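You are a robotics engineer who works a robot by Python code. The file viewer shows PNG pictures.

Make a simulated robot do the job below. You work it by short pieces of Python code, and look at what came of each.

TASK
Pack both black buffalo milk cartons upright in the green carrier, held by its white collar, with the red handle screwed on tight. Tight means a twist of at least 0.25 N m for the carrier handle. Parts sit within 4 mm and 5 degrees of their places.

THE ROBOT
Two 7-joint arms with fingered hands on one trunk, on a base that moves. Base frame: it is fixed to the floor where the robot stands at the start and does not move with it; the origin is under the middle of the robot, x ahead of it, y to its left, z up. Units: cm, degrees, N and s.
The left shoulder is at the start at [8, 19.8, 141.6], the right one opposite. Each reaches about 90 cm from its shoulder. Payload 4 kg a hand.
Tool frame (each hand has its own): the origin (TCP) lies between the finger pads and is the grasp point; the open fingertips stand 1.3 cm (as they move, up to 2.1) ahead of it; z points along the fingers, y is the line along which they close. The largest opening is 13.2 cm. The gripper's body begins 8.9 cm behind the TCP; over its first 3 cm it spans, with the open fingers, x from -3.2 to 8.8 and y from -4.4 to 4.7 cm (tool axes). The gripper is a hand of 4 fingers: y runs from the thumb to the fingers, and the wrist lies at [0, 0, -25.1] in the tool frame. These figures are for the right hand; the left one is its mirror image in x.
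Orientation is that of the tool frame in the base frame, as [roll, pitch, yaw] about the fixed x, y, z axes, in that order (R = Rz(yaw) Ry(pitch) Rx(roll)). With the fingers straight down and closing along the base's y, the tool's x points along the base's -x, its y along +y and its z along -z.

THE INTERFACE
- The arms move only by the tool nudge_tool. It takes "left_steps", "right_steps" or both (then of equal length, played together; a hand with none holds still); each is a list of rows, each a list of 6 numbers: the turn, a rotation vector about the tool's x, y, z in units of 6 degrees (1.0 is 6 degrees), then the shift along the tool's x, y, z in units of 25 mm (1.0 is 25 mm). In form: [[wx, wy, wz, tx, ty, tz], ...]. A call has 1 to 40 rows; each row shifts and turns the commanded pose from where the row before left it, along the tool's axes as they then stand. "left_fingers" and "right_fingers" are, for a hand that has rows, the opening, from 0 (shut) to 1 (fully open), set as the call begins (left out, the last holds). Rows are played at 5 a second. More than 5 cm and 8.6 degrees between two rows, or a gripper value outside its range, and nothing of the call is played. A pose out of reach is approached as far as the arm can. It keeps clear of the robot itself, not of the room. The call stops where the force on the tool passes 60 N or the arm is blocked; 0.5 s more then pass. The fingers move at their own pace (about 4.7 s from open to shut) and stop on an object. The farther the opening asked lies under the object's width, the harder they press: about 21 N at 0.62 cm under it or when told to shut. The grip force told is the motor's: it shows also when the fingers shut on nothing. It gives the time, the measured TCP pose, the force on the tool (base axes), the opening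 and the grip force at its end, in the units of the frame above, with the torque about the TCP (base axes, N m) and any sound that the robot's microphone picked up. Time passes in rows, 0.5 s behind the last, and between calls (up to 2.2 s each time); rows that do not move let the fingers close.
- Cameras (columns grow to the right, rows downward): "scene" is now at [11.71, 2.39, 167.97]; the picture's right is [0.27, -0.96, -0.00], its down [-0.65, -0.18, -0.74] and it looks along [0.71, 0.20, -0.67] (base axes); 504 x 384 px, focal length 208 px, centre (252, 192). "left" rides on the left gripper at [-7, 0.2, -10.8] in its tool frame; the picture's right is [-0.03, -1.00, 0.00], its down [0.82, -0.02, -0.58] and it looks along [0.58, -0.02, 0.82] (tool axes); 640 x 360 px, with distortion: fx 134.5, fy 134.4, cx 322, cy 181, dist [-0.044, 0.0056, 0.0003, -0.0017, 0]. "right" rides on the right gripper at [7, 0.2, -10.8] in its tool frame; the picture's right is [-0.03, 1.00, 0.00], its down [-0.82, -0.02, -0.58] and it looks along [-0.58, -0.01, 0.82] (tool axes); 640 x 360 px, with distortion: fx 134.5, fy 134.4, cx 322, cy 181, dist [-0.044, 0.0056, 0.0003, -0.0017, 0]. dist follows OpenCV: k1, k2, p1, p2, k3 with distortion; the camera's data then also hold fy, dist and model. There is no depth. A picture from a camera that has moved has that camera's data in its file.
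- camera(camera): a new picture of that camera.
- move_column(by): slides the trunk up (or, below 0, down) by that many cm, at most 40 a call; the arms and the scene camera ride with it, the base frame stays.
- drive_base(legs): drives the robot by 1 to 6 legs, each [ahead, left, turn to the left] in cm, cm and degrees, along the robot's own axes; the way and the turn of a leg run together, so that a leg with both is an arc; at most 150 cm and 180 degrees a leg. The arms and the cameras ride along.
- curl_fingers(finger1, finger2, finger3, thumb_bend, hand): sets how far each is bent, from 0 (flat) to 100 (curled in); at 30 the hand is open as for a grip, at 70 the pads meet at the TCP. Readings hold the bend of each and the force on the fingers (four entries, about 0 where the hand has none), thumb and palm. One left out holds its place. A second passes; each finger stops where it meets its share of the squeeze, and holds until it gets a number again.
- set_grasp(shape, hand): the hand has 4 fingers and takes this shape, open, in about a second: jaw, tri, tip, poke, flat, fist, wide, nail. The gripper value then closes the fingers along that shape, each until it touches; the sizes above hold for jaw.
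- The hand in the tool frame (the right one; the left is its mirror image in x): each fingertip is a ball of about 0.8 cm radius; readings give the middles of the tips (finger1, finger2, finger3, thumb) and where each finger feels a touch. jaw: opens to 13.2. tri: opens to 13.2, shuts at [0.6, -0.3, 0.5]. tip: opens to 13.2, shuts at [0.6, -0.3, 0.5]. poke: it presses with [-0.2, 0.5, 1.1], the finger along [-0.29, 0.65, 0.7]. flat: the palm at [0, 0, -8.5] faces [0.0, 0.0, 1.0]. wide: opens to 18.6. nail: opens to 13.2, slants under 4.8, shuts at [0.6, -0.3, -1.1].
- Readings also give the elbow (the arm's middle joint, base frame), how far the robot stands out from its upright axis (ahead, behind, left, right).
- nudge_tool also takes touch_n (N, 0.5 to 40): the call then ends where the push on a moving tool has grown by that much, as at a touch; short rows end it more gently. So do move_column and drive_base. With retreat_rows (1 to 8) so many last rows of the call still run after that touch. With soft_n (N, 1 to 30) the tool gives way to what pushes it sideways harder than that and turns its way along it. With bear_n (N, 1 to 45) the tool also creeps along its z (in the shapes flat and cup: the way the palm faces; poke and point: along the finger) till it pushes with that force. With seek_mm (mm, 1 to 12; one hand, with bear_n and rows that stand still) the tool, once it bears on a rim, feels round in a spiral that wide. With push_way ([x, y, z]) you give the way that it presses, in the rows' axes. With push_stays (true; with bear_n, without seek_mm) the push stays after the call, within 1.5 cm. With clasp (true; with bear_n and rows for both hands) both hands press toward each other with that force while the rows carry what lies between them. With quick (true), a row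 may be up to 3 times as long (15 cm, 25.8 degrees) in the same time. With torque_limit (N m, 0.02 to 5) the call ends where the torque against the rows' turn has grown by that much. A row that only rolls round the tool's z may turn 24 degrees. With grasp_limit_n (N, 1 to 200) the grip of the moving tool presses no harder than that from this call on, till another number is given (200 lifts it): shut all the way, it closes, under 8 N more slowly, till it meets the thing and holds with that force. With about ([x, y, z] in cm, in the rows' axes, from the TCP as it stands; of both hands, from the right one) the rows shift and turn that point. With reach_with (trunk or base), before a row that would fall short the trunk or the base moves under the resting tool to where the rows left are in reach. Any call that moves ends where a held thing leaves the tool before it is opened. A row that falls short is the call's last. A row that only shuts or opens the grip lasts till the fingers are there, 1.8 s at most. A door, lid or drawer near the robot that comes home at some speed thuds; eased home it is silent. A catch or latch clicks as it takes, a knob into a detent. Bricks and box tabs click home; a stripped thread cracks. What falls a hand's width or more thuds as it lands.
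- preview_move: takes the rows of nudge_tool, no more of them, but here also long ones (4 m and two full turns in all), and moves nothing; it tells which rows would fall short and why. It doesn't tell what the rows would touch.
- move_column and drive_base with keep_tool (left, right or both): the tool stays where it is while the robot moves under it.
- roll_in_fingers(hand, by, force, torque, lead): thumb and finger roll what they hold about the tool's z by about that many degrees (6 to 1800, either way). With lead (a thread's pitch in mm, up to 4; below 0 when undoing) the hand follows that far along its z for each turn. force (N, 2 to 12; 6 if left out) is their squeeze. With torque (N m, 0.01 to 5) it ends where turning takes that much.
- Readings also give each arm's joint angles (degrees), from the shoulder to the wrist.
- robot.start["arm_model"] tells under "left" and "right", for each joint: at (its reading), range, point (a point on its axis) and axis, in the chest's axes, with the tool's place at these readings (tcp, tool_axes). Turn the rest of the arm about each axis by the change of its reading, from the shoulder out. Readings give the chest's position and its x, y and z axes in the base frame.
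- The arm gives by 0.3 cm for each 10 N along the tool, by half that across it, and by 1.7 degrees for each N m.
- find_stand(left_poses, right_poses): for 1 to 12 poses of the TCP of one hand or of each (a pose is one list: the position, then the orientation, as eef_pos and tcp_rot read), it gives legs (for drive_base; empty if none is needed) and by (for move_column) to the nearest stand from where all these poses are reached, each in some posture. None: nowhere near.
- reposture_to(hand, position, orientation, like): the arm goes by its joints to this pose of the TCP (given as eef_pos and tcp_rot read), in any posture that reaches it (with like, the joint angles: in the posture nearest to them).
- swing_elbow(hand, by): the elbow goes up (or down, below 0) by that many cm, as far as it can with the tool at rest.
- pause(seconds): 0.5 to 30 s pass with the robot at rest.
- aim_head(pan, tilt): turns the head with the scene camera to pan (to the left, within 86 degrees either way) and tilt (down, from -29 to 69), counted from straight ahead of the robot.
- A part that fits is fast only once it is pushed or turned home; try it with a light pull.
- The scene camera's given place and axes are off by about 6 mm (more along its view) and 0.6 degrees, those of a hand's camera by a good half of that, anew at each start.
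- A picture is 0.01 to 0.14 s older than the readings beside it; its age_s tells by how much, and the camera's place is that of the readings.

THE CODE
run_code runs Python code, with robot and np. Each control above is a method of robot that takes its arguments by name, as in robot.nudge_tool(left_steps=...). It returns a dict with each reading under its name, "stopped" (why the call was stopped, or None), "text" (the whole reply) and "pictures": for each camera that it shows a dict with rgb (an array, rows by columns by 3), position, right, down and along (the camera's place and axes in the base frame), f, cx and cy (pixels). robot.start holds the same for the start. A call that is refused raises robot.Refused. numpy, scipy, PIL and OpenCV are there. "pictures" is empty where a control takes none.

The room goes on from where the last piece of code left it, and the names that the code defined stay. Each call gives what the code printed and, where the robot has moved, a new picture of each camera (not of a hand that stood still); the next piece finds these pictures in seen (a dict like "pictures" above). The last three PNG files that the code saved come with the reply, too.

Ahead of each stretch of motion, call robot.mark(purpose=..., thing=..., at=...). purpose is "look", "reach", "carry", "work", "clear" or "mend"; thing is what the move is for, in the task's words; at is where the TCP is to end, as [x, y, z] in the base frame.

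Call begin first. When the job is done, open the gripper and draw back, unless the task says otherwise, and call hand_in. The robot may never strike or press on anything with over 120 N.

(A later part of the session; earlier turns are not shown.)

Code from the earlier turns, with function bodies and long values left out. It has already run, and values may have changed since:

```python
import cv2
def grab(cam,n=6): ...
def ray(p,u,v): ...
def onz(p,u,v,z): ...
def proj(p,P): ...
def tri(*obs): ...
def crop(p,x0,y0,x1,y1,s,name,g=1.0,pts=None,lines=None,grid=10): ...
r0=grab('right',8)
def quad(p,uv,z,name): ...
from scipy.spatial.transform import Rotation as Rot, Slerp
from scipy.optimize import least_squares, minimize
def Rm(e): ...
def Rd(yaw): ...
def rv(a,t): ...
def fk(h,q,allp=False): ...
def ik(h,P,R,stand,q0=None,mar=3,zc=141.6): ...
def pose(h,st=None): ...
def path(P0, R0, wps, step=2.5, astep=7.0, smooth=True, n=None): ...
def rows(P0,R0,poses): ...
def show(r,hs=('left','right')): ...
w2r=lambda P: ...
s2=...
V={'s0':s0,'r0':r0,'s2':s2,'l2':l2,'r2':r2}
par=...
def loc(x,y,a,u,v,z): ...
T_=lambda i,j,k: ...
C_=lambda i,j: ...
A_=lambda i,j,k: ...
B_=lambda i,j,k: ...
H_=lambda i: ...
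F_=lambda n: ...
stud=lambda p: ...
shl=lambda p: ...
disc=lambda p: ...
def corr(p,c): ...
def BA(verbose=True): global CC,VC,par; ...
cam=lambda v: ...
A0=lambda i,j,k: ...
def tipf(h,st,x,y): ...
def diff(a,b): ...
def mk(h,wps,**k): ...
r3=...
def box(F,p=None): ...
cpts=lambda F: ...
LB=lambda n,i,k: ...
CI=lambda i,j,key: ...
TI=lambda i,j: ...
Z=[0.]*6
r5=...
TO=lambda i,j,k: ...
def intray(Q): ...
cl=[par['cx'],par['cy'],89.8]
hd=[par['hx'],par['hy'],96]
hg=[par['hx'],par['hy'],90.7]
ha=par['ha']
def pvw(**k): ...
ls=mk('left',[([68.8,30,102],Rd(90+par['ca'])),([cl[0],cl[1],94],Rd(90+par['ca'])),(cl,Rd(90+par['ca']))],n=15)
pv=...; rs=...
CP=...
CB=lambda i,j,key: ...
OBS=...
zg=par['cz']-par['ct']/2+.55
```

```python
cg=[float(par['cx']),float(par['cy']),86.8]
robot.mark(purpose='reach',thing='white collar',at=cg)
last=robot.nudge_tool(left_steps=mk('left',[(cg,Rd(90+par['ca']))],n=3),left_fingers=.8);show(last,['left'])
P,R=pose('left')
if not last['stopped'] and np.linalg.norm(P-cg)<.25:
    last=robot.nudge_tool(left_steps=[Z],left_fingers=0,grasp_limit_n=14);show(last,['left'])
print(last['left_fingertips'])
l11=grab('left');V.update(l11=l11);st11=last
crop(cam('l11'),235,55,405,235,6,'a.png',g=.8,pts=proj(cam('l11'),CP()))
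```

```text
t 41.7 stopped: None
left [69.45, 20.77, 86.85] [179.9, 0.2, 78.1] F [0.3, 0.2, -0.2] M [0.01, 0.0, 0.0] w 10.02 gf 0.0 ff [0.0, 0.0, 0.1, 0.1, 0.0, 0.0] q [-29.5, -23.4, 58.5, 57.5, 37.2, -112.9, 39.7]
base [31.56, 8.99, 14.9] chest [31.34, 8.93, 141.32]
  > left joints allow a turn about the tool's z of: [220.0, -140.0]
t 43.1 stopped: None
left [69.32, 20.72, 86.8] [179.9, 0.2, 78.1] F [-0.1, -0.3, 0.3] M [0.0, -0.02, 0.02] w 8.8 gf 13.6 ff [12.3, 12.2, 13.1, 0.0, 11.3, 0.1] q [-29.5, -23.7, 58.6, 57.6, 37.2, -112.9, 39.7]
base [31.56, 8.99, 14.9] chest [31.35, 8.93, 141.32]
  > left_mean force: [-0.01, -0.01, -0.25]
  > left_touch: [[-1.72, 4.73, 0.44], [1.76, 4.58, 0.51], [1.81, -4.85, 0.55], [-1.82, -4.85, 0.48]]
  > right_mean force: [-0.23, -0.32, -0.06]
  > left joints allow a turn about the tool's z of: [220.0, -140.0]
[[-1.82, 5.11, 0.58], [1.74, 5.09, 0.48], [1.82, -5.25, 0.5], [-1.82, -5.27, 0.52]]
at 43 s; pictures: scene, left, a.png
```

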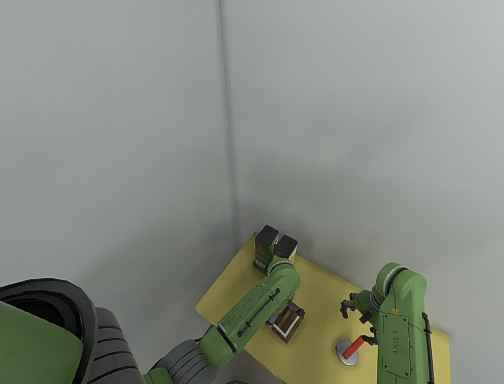

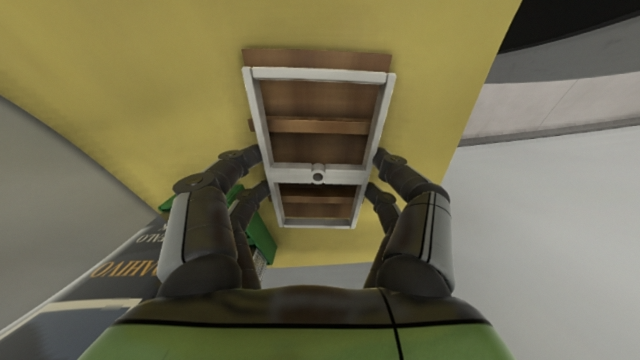

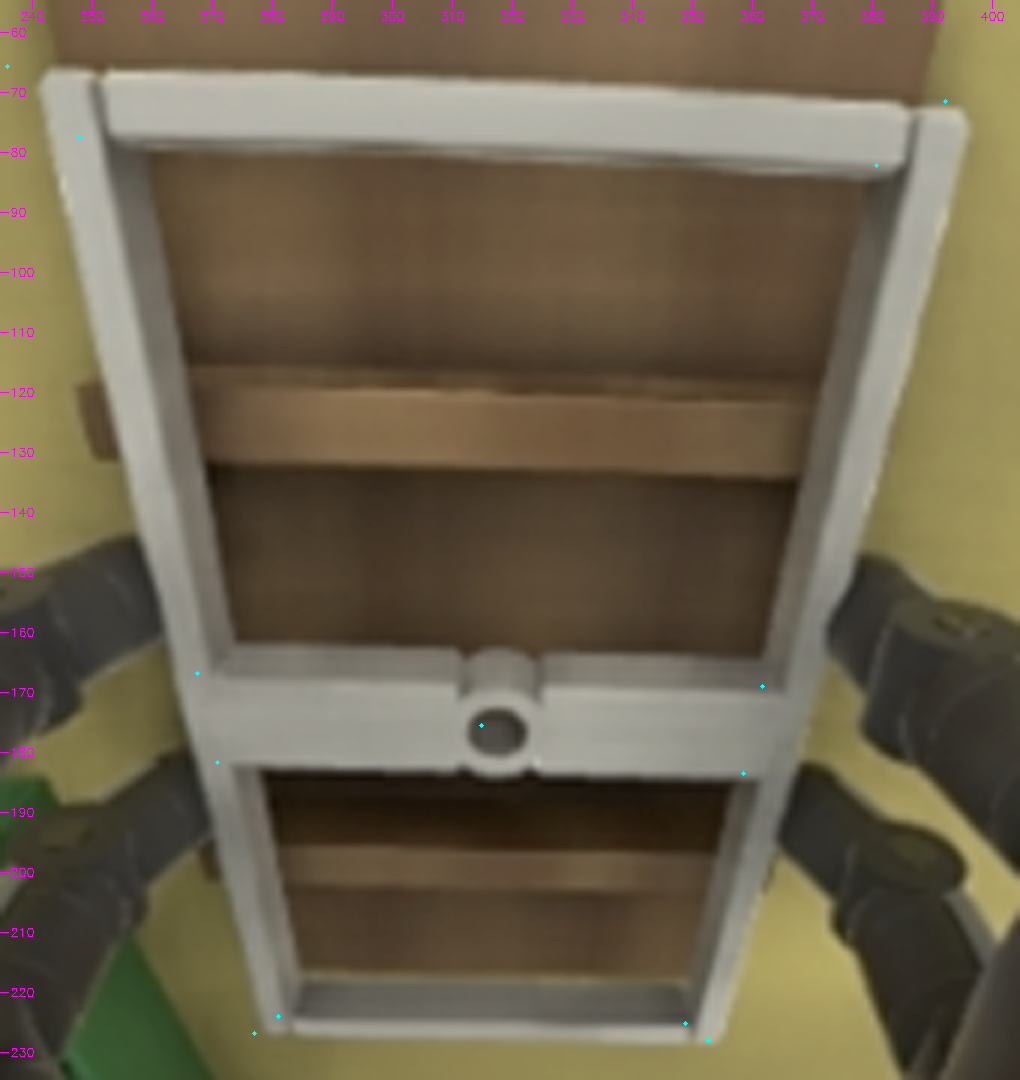

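```python
P,R=pose('left');ya=90+par['ta']
ct=[84.2,29.25,105.8]
ls=mk('left',[([69.3,20.8,90],R),([69.5,23,100],Rd(82)),([71.8,25.5,106.6],Rd(ya)),([82,29,107.3],Rd(ya)),(ct,Rd(ya))],n=17)
pv=pvw(left_steps=ls);print(pv)
if 'every row is in reach' in pv:
    robot.mark(purpose='carry',thing='white collar',at=ct)
    last=robot.nudge_tool(left_steps=ls);show(last)
    l12=grab('left');s12=grab('scene');r12=grab('right');V.update(l12=l12);st12=last
    crop(cam('l12'),235,55,405,235,6,'a.png',g=.7,pts=proj(cam('l12'),[stud(par),shl(par)]))
    crop(s12,235,205,325,295,11,'c.png',g=.6)
```

```text
every row is in reach
t 47.0 stopped: None
left [84.36, 29.3, 105.96] [-180.0, 0.0, 85.7] F [-0.1, 0.1, -0.9] M [0.02, -0.01, -0.01] w 8.7 gf 14.4 ff [12.5, 12.2, 13.2, 0.0, 11.3, 0.0] q [-15.8, 10.9, 65.0, 33.7, 54.9, -141.3, 51.6]
right [74.86, -2.94, 97.83] [-180.0, 0.3, -26.2] F [-0.1, 0.5, 1.0] M [0.03, 0.01, 0.03] w 5.18 gf 0.1 ff [0.0, 0.0, 0.2, 0.0, 0.1, 0.0] q [5.5, -50.9, 91.3, 61.5, 134.6, 127.7, -99.9]
base [31.56, 8.99, 14.9] chest [31.39, 9.0, 141.48]
  > left_touch: [[-1.78, 4.59, 0.44], [1.71, 4.57, 0.54], [1.76, -4.78, 0.52], [-1.84, -4.84, 0.52]]
  > left joints allow a turn about the tool's z of: [240.0, -130.0]
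at 47 s; pictures: scene, left, a.png, c.png
```

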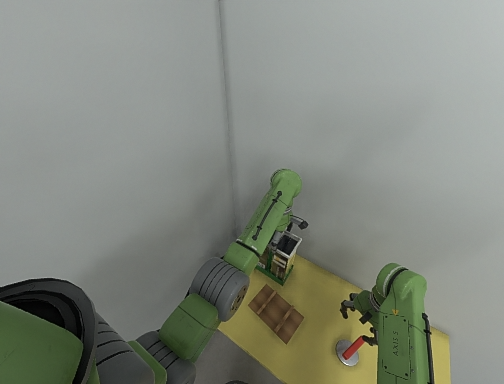

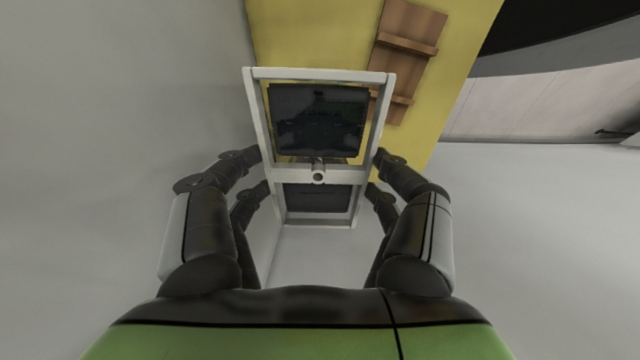

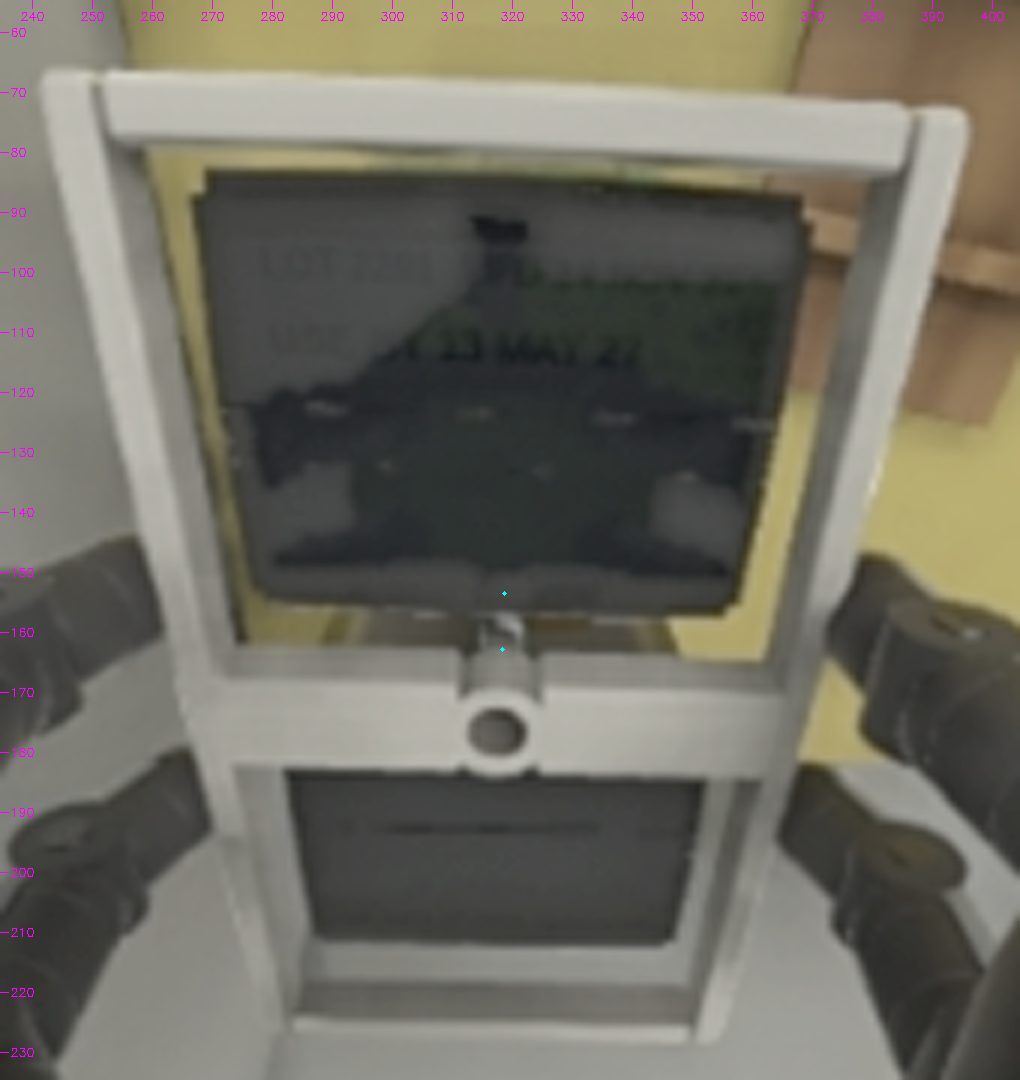

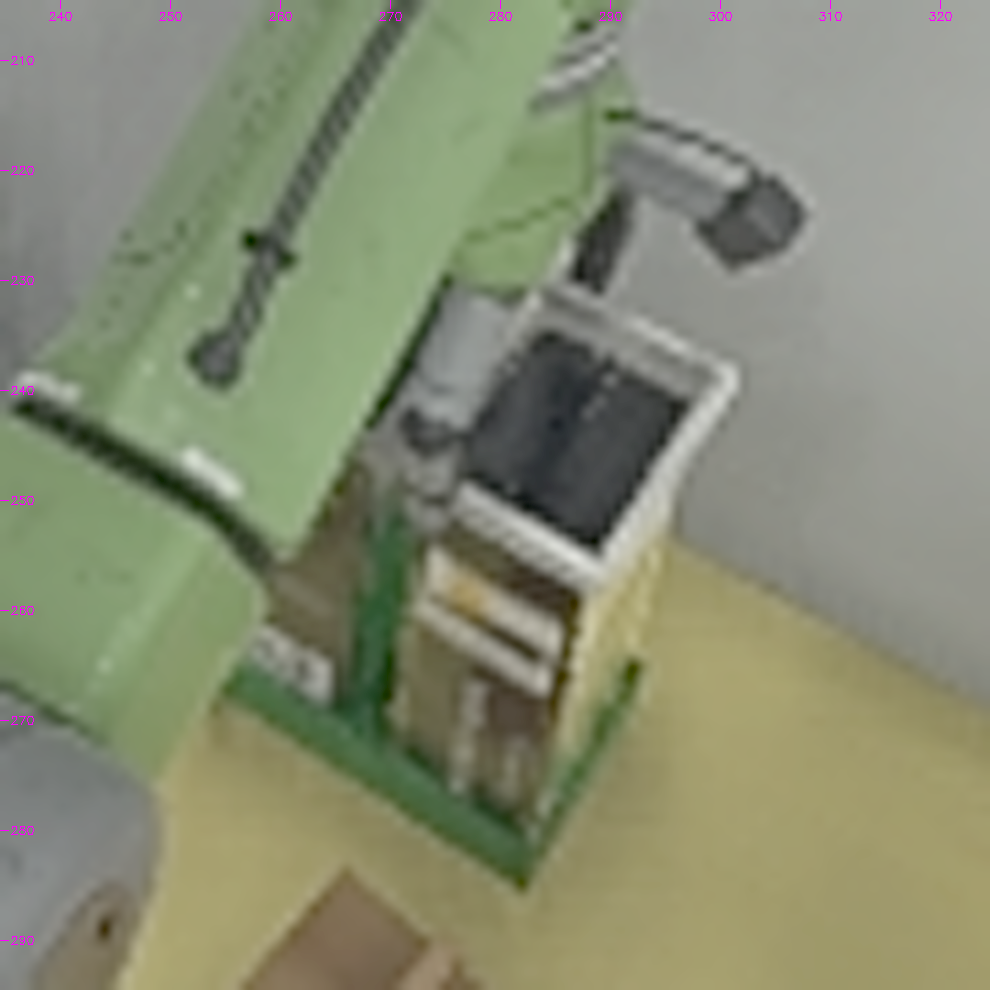

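```python
c=cam('l12');p=par
mp=[([0,0,0],317.4,176.6),([p['cw'],-p['cl'],0],241.3,66),([-p['cw'],-p['cl'],0],396.6,72.6),([p['cw'],p['cl'],0],279.2,227),([-p['cw'],p['cl'],0],354.7,228.5),
([p['ciw'],-p['cb'],0],270.6,167.6),([-p['ciw'],-p['cb'],0],365,169.8),([p['ciw'],p['cb'],0],273.3,182),([-p['ciw'],p['cb'],0],361.5,184.3),([p['ciw'],-p['cil'],0],252.4,77.5),([-p['ciw'],-p['cil'],0],384.8,83.3),
([p['ciw'],-p['cb'],-1],273.6,161.8),([-p['ciw'],-p['cb'],-1],362,164.3),([p['ciw'],-p['cil'],-1],258.6,79.4),([-p['ciw'],-p['cil'],-1],378.8,84.5),([p['ciw'],p['cil'],-1],284.6,218),([-p['ciw'],p['cil'],-1],348.8,219.3)]
X=np.array([m[0] for m in mp]);U=np.array([m[1:] for m in mp])
s=least_squares(lambda x:(proj(c,X@Rm(x[3:]).T+x[:3])-U).ravel(),[84.2,29.3,105.9,0,0,-4]);print(s.x,np.abs(s.fun).max(),intray(s.x[:3]))
col=s.x;incol=lambda Q:Rm([0,0,-col[5]])@(Q-col[:3])
for zt in (103.85,104.0):
  print(zt)
  for nm,u,v in [('R outer',275,83),('R outer',360,86.8),('R inner',285,155.3),('R inner',350,157.3),('R far',267.3,92),('R far',276.2,148),('R near',369.3,96),('R near',358.8,150),('L outer',292,211.3),('L outer',342,212.3),('L far',283,188),('L near',351,188)]:
    print('  ',nm,incol(onz(c,u,v,zt)))
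crop(c,295,145,342,192,20,'a.png',g=.7,grid=5)
```

```text
[ 84.23  29.19 105.82   0.34   0.14  -4.37] 0.6498230839879824 [-0.01 -0.09 22.17]
103.85
   R outer [ 3.29 -6.83 -1.97]
   R outer [-3.02 -6.81 -1.97]
   R inner [ 3.24 -1.03 -1.97]
   R inner [-3.11 -1.01 -1.97]
   R far [ 3.97 -6.25 -1.97]
   R far [ 3.97 -1.76 -1.97]
   R near [-3.85 -6.25 -1.97]
   R near [-3.84 -1.8  -1.97]
   L outer [ 3.32  6.9  -1.97]
   L outer [-3.27  6.92 -1.97]
   L far [ 3.97  3.03 -1.97]
   L near [-3.81  2.81 -1.97]
104.0
   R outer [ 3.25 -6.83 -1.82]
   R outer [-2.99 -6.81 -1.82]
   R inner [ 3.19 -1.1  -1.82]
   R inner [-3.07 -1.08 -1.82]
   R far [ 3.91 -6.25 -1.82]
   R far [ 3.92 -1.82 -1.82]
   R near [-3.81 -6.25 -1.82]
   R near [-3.79 -1.86 -1.82]
   L outer [ 3.28  6.74 -1.82]
   L outer [-3.23  6.75 -1.82]
   L far [ 3.92  2.91 -1.82]
   L near [-3.76  2.69 -1.82]
at 47 s; pictures: a.png
```

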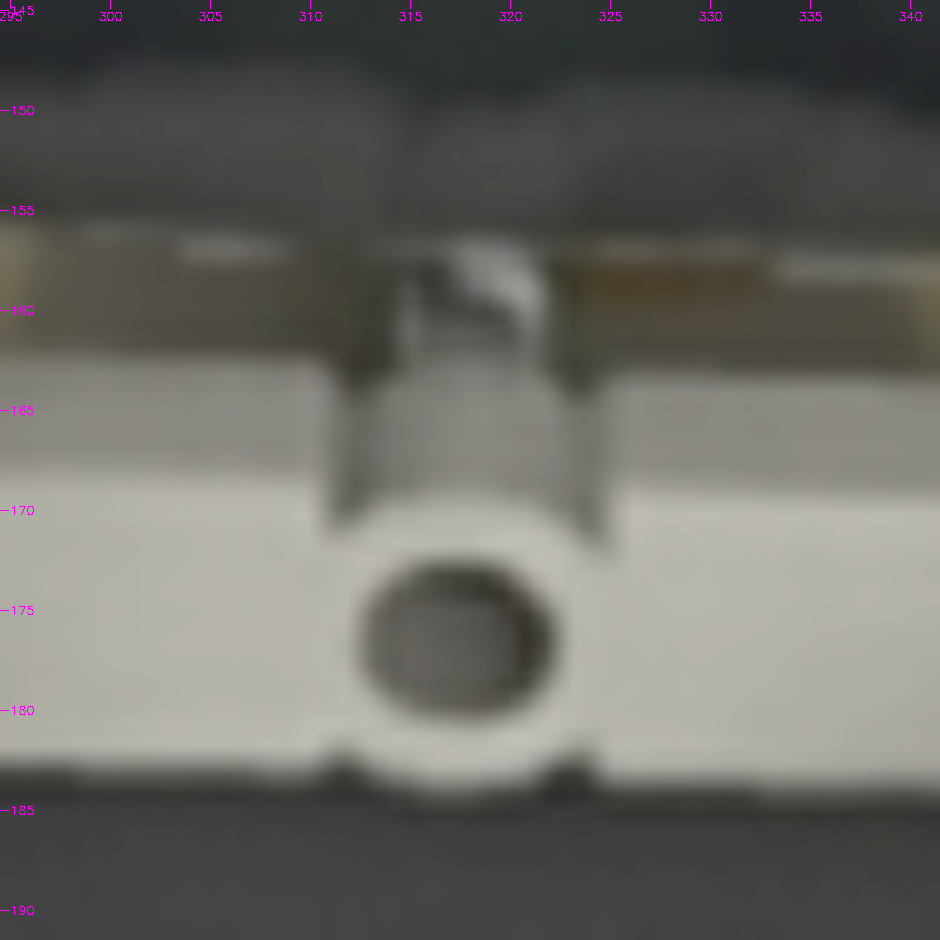

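```python
P,R=pose('left');d=np.array([.04,.05,0])
ps=[(P+d+[0,0,-z],R) for z in (.45,.85,1.2,1.5,1.75,2.0,2.3,2.7,3.1,3.5,3.85,4.1,4.3,4.5,4.7)]
robot.mark(purpose='carry',thing='white collar',at=(P+d+[0,0,-4.2]).tolist())
last=robot.nudge_tool(left_steps=rows(P,R,ps),touch_n=4);show(last,['left'])
l13=grab('left');V.update(l13=l13);st13=last
crop(cam('l13'),235,55,405,235,6,'a.png',g=.7,pts=proj(cam('l13'),[stud(par),shl(par)]))
```

```text
t 50.4 stopped: stopped in row 15 (left hand): the force on the tool changed by as much as was asked; the commanded pose now lies on the row's line, as far along as the tool got
left [84.28, 29.41, 101.79] [179.9, -0.1, 85.7] F [0.5, -0.1, 0.2] M [0.03, 0.03, 0.01] w 8.69 gf 13.3 ff [12.6, 12.7, 13.7, 0.1, 11.3, 0.0] q [-15.6, 10.1, 58.8, 36.9, 49.6, -134.0, 46.2]
base [31.56, 8.99, 14.9] chest [31.37, 8.99, 141.47]
  > left_touch: [[-1.82, 4.62, 0.5], [1.75, 4.59, 0.5], [1.77, -4.81, 0.48], [-1.8, -4.87, 0.47]]
  > left joints allow a turn about the tool's z of: [240.0, -130.0]
  > stopped in row 15 (left hand): the force on the tool changed by as much as was asked; the commanded pose now lies on the row's line, as far along as the tool got
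at 50 s; pictures: scene, left, a.png
```

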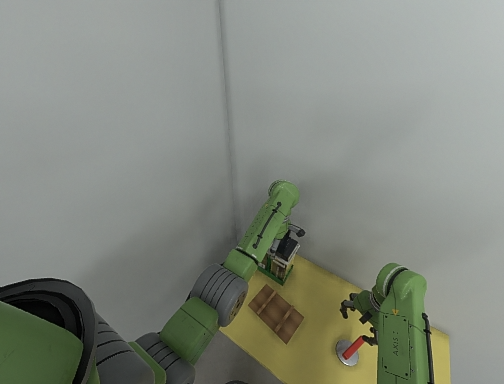

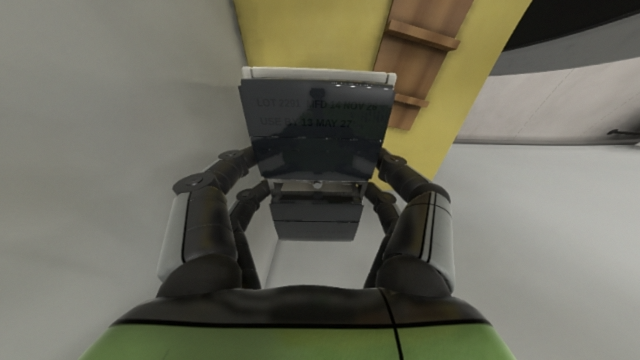

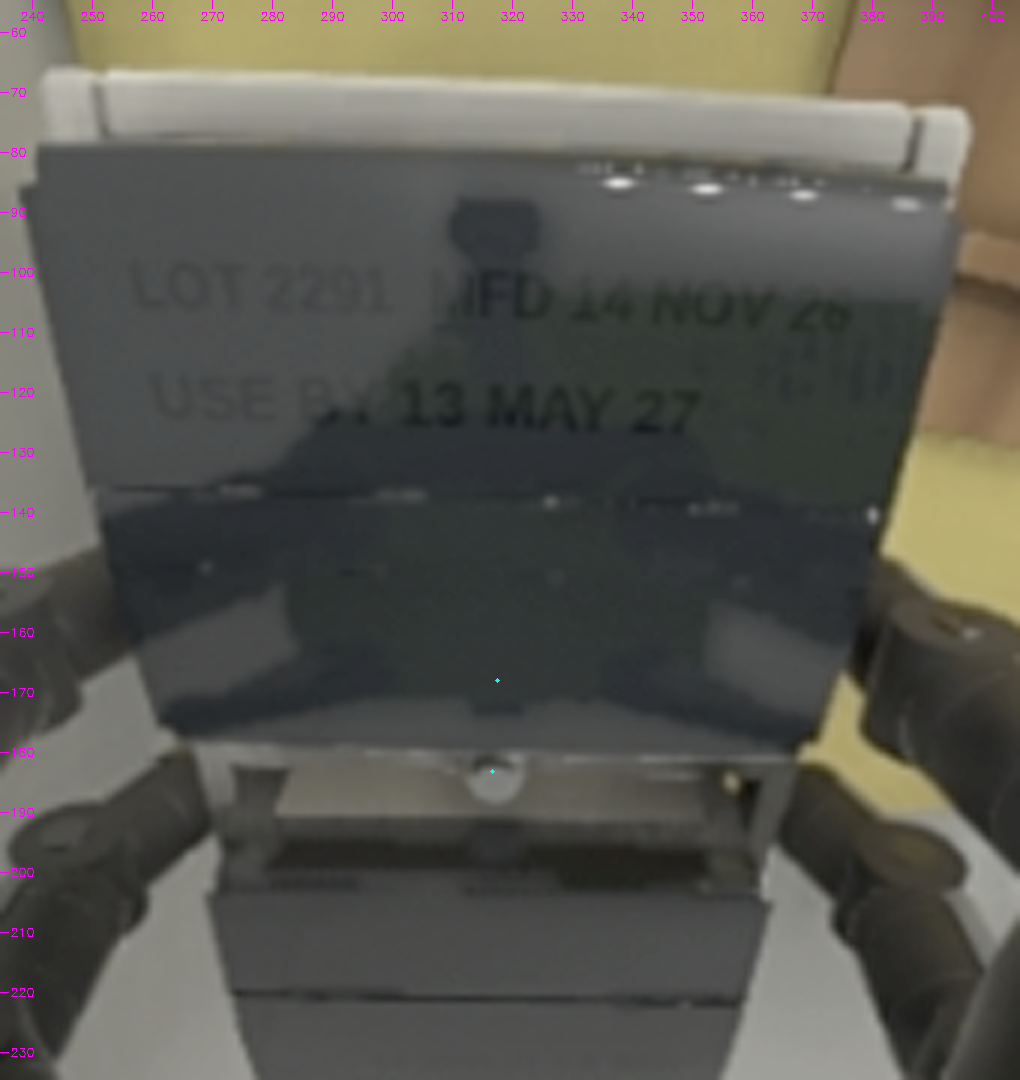

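```python
def redness(p):
    a=p['rgb'].astype(float);return (a[...,0]-a[...,1])/(a[...,0]+a[...,1]+8)
def hparts(x,y,a,zt,hl,hw,hh,rs,zb,Rt=None,ch=.12):
    B=[]
    for i in(-1,1):
        for j in(-1,1):
            for k in(-1,1):
                for e in np.eye(3):
                    B.append(np.array([i,j,k])*(np.array([hl,hw,hh/2])-ch*(1-e))+[0,0,-hh/2])
    t=np.linspace(0,2*np.pi,24,endpoint=False)
    C=np.array([[rs*np.cos(u),rs*np.sin(u),z] for u in t for z in(-hh,zb-zt)])
    R=Rm([0,0,a]) if Rt is None else Rt
    return [np.array(B)@R.T+[x,y,zt],C@R.T+[x,y,zt]]
def sdf(c,parts,pts):
    out=[]
    for X in parts:
        h=cv2.convexHull(proj(c,X).astype(np.float32),returnPoints=False)[:,0];q=proj(c,X)[h]
        e=np.roll(q,-1,0)-q;n=np.stack([e[:,1],-e[:,0]],1);n/=np.linalg.norm(n,axis=1)[:,None]+1e-12
        if ((q.mean(0)-q[0])@n[0])>0:n=-n
        out.append(((pts[:,None]-q[None])*n[None]).sum(2).max(1))
    return np.min(out,0)
def outline(p,box,thr=.19,s=4):
    x0,y0,x1,y1=box;m=cv2.resize(redness(p)[y0:y1,x0:x1].astype(np.float32),None,fx=s,fy=s,interpolation=cv2.INTER_CUBIC)>thr
    cs=cv2.findContours(m.astype(np.uint8),cv2.RETR_EXTERNAL,cv2.CHAIN_APPROX_NONE)[0];c=max(cs,key=len)[::3,0]
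    c=c[(c.min(1)>1)&(c[:,0]<m.shape[1]-2)&(c[:,1]<m.shape[0]-2)]
    return (c+.5)/s-.5+[x0,y0]
OL={'r3':outline(r3,(410,125,490,175)),'r5':outline(r5,(355,35,435,90)),'r0':outline(r0,(320,210,360,260)),'s2':outline(s2,(335,328,372,366))}
def f(x): return np.concatenate([sdf(cam(v),hparts(*x),o) for v,o in OL.items()])
s=least_squares(f,[70.2,-4.6,-26.3,91.17,4.3,.85,1.5,.6,84.1],loss='soft_l1',f_scale=.5,diff_step=1e-4);print(s.x,np.sqrt((s.fun**2).mean()));HF=s.x
crop(cam('r3'),405,118,490,175,13,'a.png',pts=np.vstack([proj(cam('r3'),X) for X in hparts(*HF)]))
crop(cam('r9'),370,0,460,65,12,'b.png',pts=np.vstack([proj(cam('r9'),X) for X in hparts(*HF)]))
```

```text
[ 70.28  -4.52 -26.91  91.57   4.33   0.73   1.8    0.63  84.54] 0.41876309759145763
at 50 s; pictures: a.png, b.png
```

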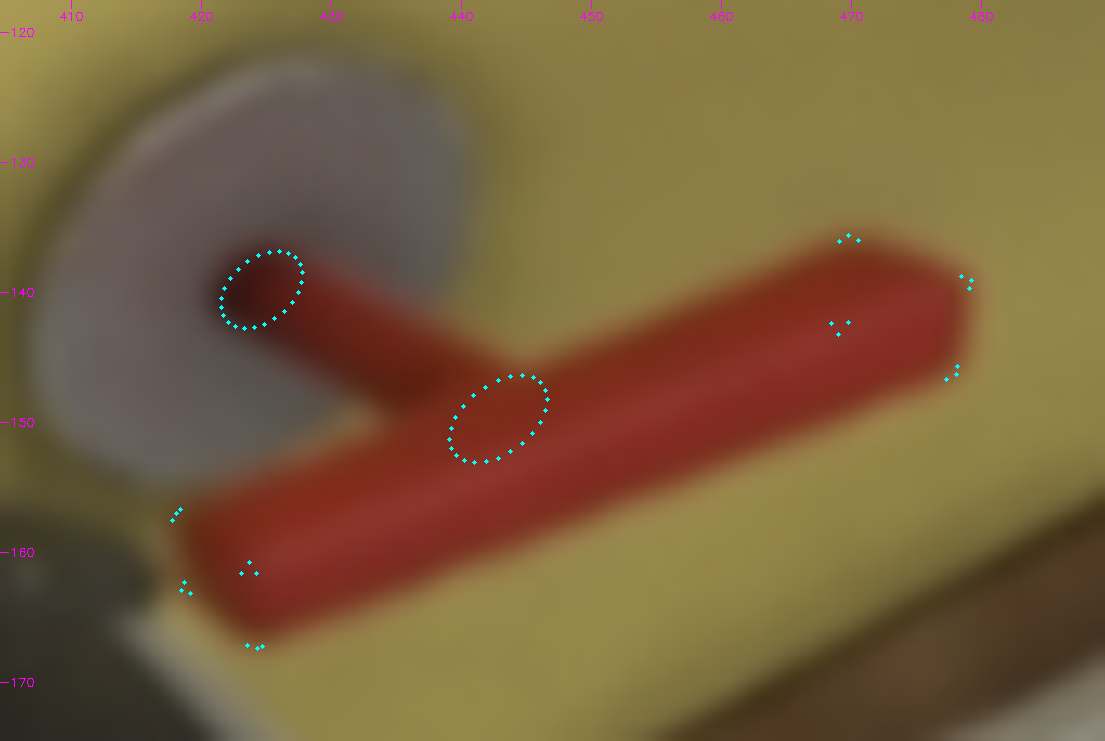

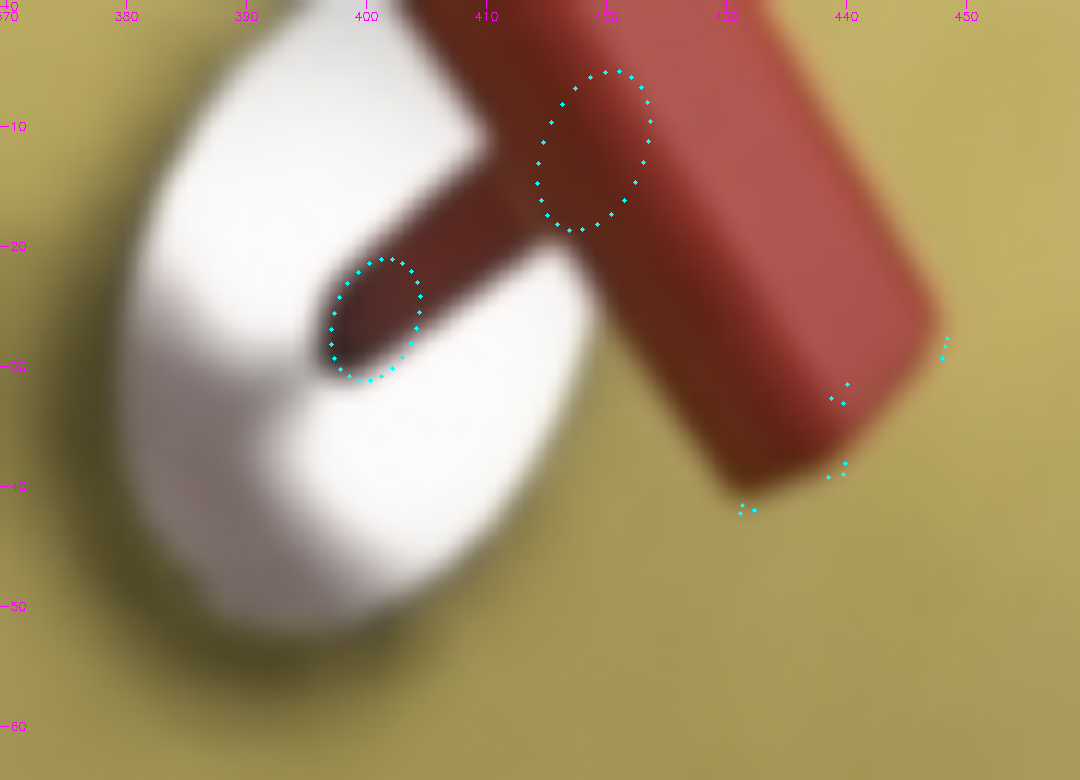

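```python
P,R=pose('left');ha=-26.7;hg=[70.25,-4.56,91.15]
lp=[65.8,36.9,106.2]
ls1=[Z]*3+mk('left',[(P+[0,0,5.5],R)],n=4)
robot.mark(purpose='clear',thing='white collar',at=lp)
ls=[Z]*3+mk('left',[(P+[0,0,3],R),(P+[0,0,5.8],R),([79,31.5,108],Rd(81)),([69,35.6,107],Rd(70)),(lp,Rd(66))],n=15)
rs=mk('right',[([70.25,-4.56,95],Rd(ha)),([70.25,-4.56,93],Rd(ha)),(hg,Rd(ha))],n=18)
pv=pvw(left_steps=ls,right_steps=rs);print(pv)
if 'every row is in reach' in pv:
    last=robot.nudge_tool(left_steps=ls,right_steps=rs,left_fingers=.85);show(last)
    l14=grab('left');s14=grab('scene',10);r14=grab('right');V.update(l14=l14,r14=r14,s14=s14);st14=last
    crop(cam('l14'),0,20,290,270,4,'a.png',g=.7,pts=proj(cam('l14'),[stud(par),shl(par)]+cpts(T_)))
    crop(cam('r14'),270,90,380,230,8,'b.png',g=.8,pts=np.vstack([proj(cam('r14'),X) for X in hparts(*HF)]))
    crop(s14,235,215,325,305,11,'c.png',g=.6)
```

```text
every row is in reach
t 55.4 stopped: None
left [65.78, 36.86, 106.24] [-179.8, 0.3, 66.1] F [0.5, -0.2, 0.5] M [-0.02, -0.01, 0.0] w 11.13 gf 0.0 ff [0.0, 0.1, 0.0, 0.0, 0.0, 0.0] q [-2.8, -42.7, 92.7, 67.2, 71.8, -161.2, 35.8]
right [70.19, -4.62, 91.19] [180.0, -0.1, -26.7] F [0.8, 0.4, -0.6] M [-0.01, 0.0, 0.0] w 5.18 gf 0.1 ff [0.1, 0.0, 0.0, 0.1, 0.1, 0.0] q [7.1, -60.2, 84.9, 67.1, 143.5, 111.8, -92.0]
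base [31.56, 8.99, 14.9] chest [31.17, 8.97, 141.12]
  > left joints allow a turn about the tool's z of: [210.0, -140.0]
  > right joints allow a turn about the tool's z of: [280.0, -50.0]
  > the right upper arm leant on something, up to 32 N
  > hardest press of base, trunk or arm so far: 31 N
at 55 s; hardest press of base, trunk or arm so far: 31 N; pictures: scene, right, left, a.png, b.png, c.png
```

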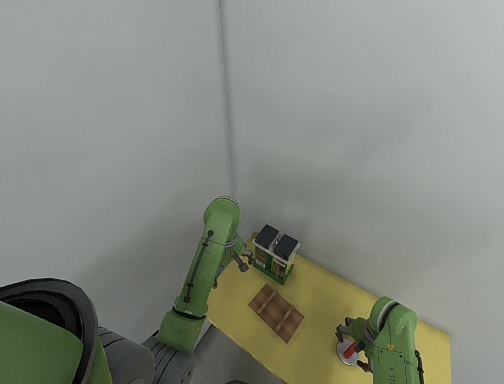

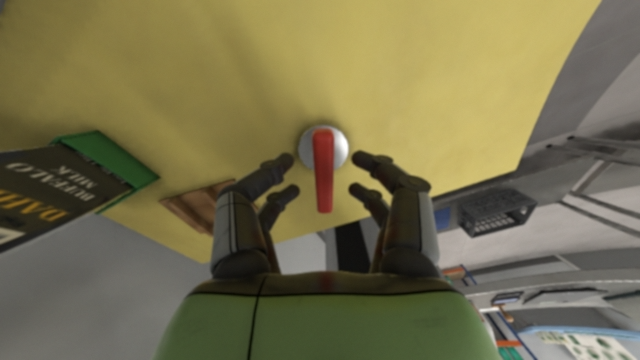

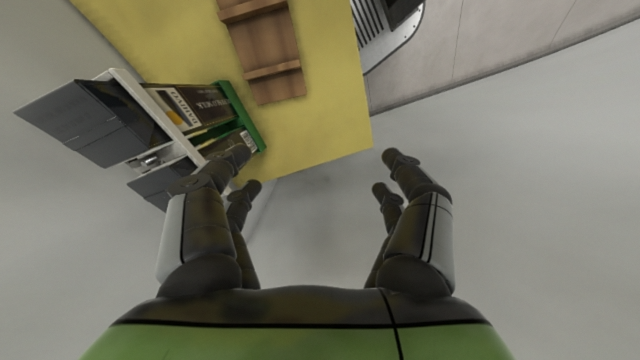

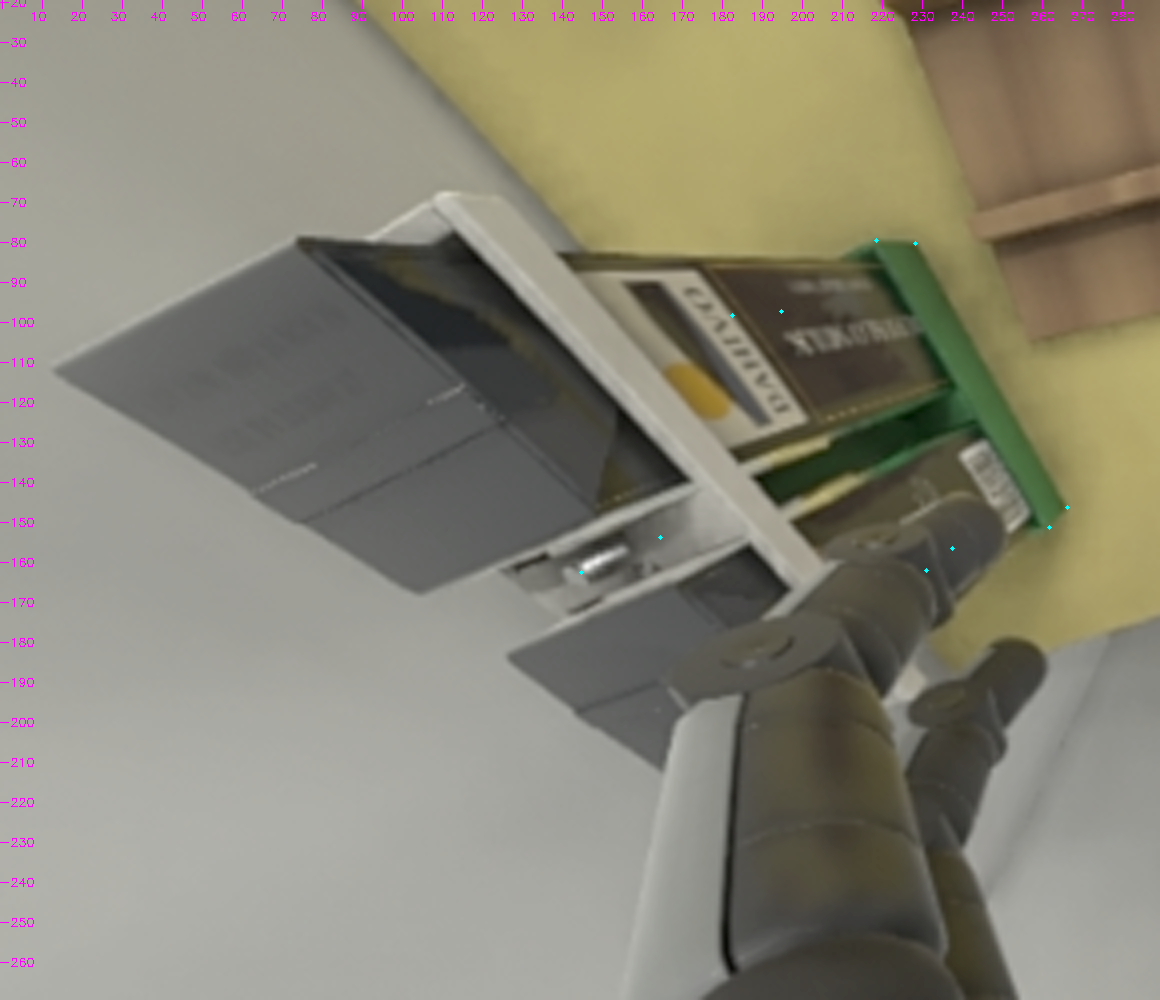

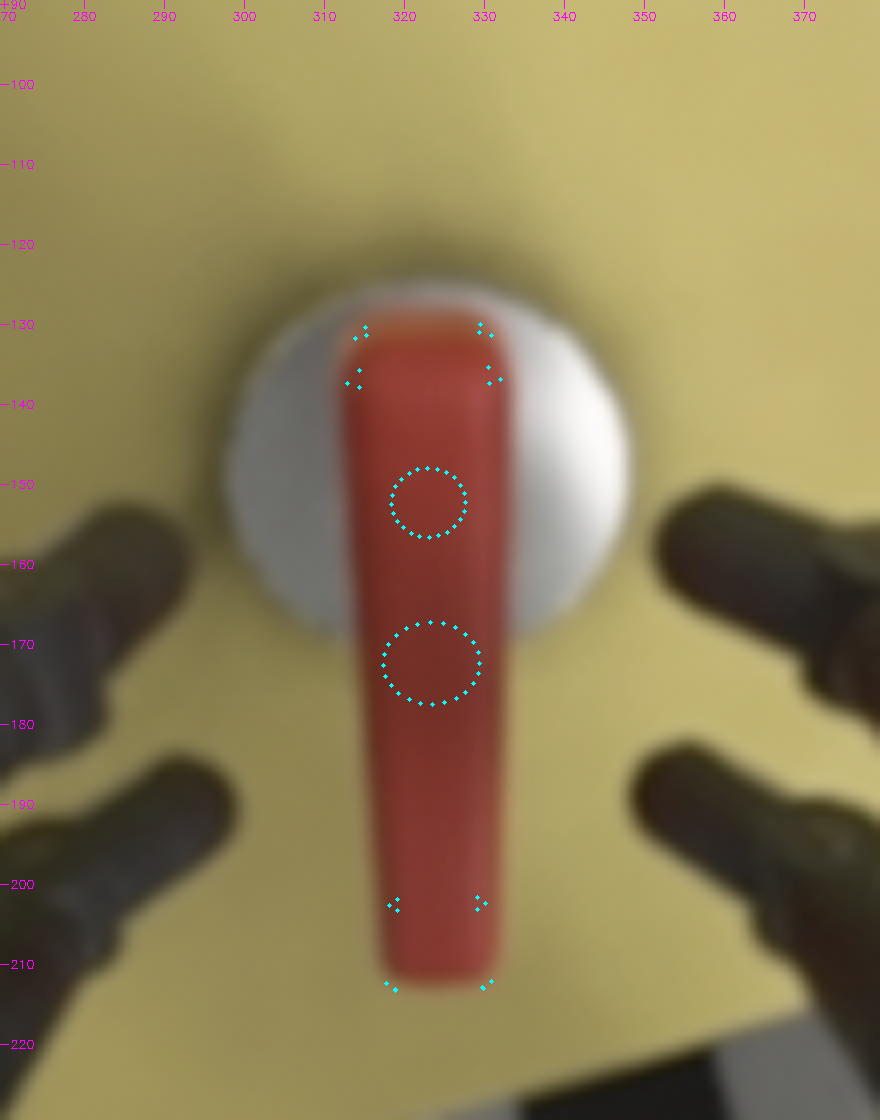

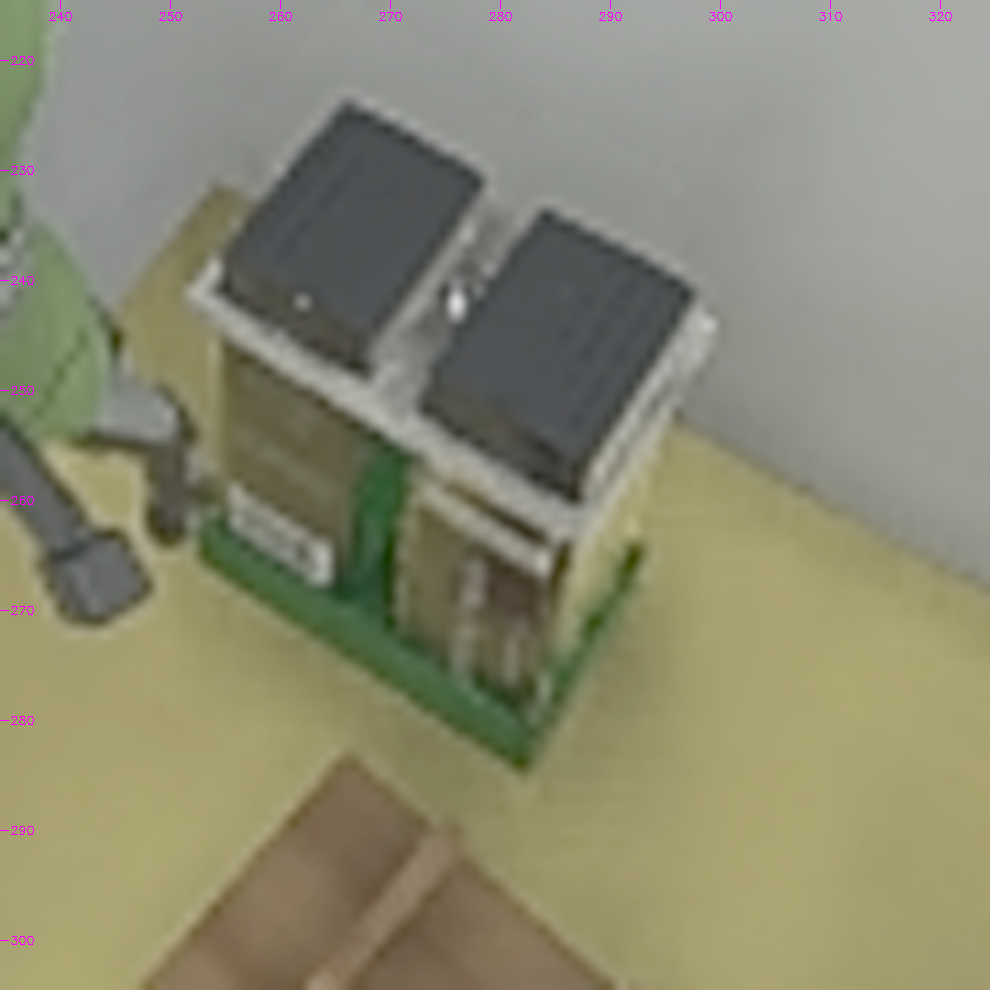

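```python
q=np.array(last['right_joint angles']);print(last['right_elbow'],last['trunk travel left (down, up)'])
P0,R0,pts=fk('right',q,True);print(pts)
for j2 in (-55,-50,-45,-40,-35,-30):
    def f(x):
        qq=np.r_[x[0],j2,x[1:]];p,r=fk('right',qq);return np.r_[p-P0,20*Rot.from_matrix(r@R0.T).as_rotvec()]
    s=least_squares(f,np.r_[q[0],q[2]-20,q[3]+15,q[4:]]);qq=np.r_[s.x[0],j2,s.x[1:]];pp=fk('right',qq,True)[2]
    print(qq.round(0),round(s.cost,4),'j3',pp[2],'elbow',pp[3],'dz',round(pp[3][2]-pts[3][2],1))
```

```text
[39.71, -8.89, 119.24] [-82.4, 1.6]
[[  7.78 -19.81  10.02]
 [  7.79 -19.8    0.02]
 [ -6.65 -18.    -8.35]
 [  3.58 -19.27 -22.08]
 [ 13.38 -20.48 -25.37]
 [ 33.95 -23.05 -24.68]
 [ 33.99 -23.06 -31.68]]
[  7. -55.  76.  74. 141. 117. -95.] 0.0 j3 [ -5.84 -18.1   -9.63] elbow [  3.48 -19.25 -24.01] dz -1.9
[  7. -50.  67.  81. 138. 122. -98.] 0.0 j3 [ -4.95 -18.21 -10.79] elbow [  3.49 -19.25 -25.71] dz -3.6
[   7.  -45.   59.   87.  135.  127. -100.] 0.0 j3 [ -3.97 -18.33 -11.87] elbow [  3.58 -19.26 -27.27] dz -5.2
[   7.  -40.   51.   93.  132.  131. -103.] 0.0 j3 [ -2.9  -18.46 -12.86] elbow [  3.73 -19.28 -28.68] dz -6.6
[   7.  -35.   42.   99.  129.  135. -106.] 0.0 j3 [ -1.74 -18.61 -13.75] elbow [  3.93 -19.3  -29.95] dz -7.9
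[   7.  -30.   34.  105.  127.  139. -109.] 0.0 j3 [ -0.52 -18.76 -14.53] elbow [  4.14 -19.33 -31.06] dz -9.0
at 55 s; hardest press of base, trunk or arm so far: 31 N; pictures: none, as the robot has not moved
```

```python
robot.mark(purpose='mend',thing='red handle',at=hg)
last=robot.swing_elbow(hand='right',by=-7);show(last,['right']);print(last['right_elbow'])
r15=grab('right');V.update(r15=r15);st15=last
OL['r14']=outline(r14,(300,115,345,222));OL['r15']=outline(r15,(300,115,345,222))
def f(x): return np.concatenate([sdf(cam(v),hparts(*x,ch=.2),o) for v,o in OL.items()])
s=least_squares(f,HF,loss='soft_l1',f_scale=.5,diff_step=1e-4);print(s.x,np.sqrt((s.fun**2).mean()));HF=s.x
crop(cam('r15'),270,90,380,230,7,'b.png',g=.8,pts=np.vstack([proj(cam('r15'),X) for X in hparts(*HF,ch=.2)]))
```

```text
t 56.4 stopped: None
right [70.19, -4.62, 91.2] [-179.9, -0.1, -26.7] F [0.1, 0.5, -0.7] M [0.01, -0.03, 0.0] w 5.18 gf 0.1 ff [0.0, 0.1, 0.0, 0.1, 0.0, 0.0] q [7.1, -60.2, 84.9, 67.1, 143.5, 111.8, -92.0]
base [31.56, 8.99, 14.9] chest [31.16, 8.97, 141.12]
  > hardest press of base, trunk or arm so far: 31 N
[39.71, -8.89, 119.24]
[ 70.32  -4.55 -26.74  91.55   4.4    0.81   1.73   0.62  84.57] 0.4220418313248169
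at 56 s; hardest press of base, trunk or arm so far: 31 N; pictures: scene, b.png
```

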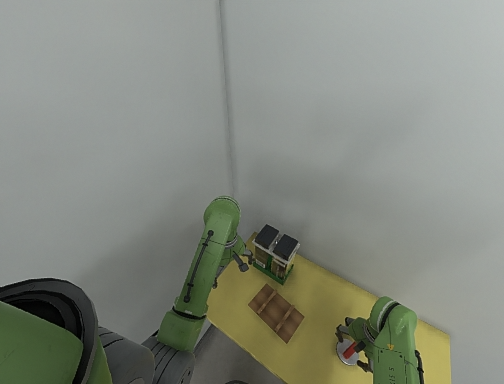

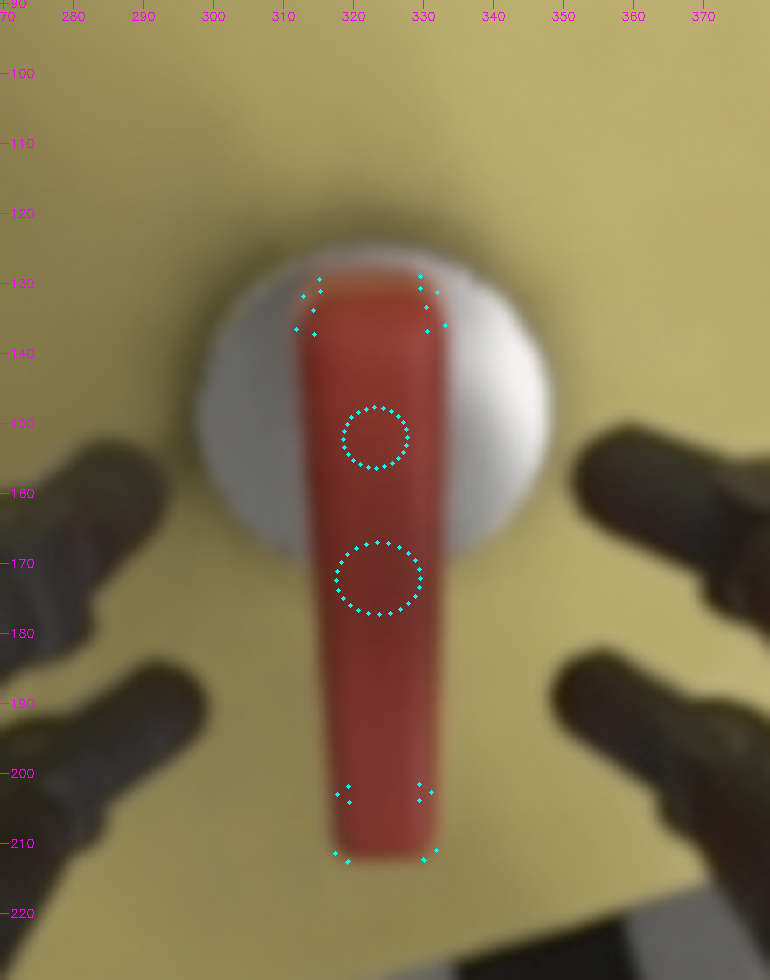

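```python
q=np.array(last['right_joint angles']);ql=np.array([7,-38,47.3,95.5,131,132.7,-104.2])
P0,R0=fk('right',q)
dev=[np.linalg.norm(fk('right',q+(ql-q)*t)[0]-P0) for t in np.linspace(0,1,9)];print(np.array(dev))
if max(dev)<.9:
    try:
        robot.mark(purpose='mend',thing='red handle',at=[70.3,-4.56,91.2])
        last=robot.reposture_to(hand='right',position=[70.3,-4.56,91.2],orientation=[180,0,-26.7],like=ql.tolist());show(last,['right']);print(last['right_elbow'])
    except robot.Refused as e: print('refused',e)
r16=grab('right');V.update(r16=r16);st16=last
crop(cam('r16'),270,90,380,230,7,'b.png',g=.8,pts=np.vstack([proj(cam('r16'),X) for X in hparts(*HF,ch=.2)]))
```

```text
[0.   0.19 0.34 0.44 0.5  0.5  0.45 0.36 0.22]
t 58.4 stopped: None
right [70.35, -4.55, 91.3] [-180.0, 0.1, -26.5] F [-0.2, 0.1, 0.4] M [-0.01, -0.03, -0.02] w 5.18 gf 0.0 ff [0.1, 0.1, 0.0, 0.0, 0.1, 0.1] q [7.1, -59.8, 85.1, 66.7, 143.3, 112.3, -92.5]
base [31.56, 8.99, 14.9] chest [31.16, 8.97, 141.13]
  > the right upper arm leant on something, up to 37 N
  > hardest press of base, trunk or arm so far: 37 N
[39.98, -9.02, 119.1]
at 58 s; hardest press of base, trunk or arm so far: 37 N; pictures: scene, b.png
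```

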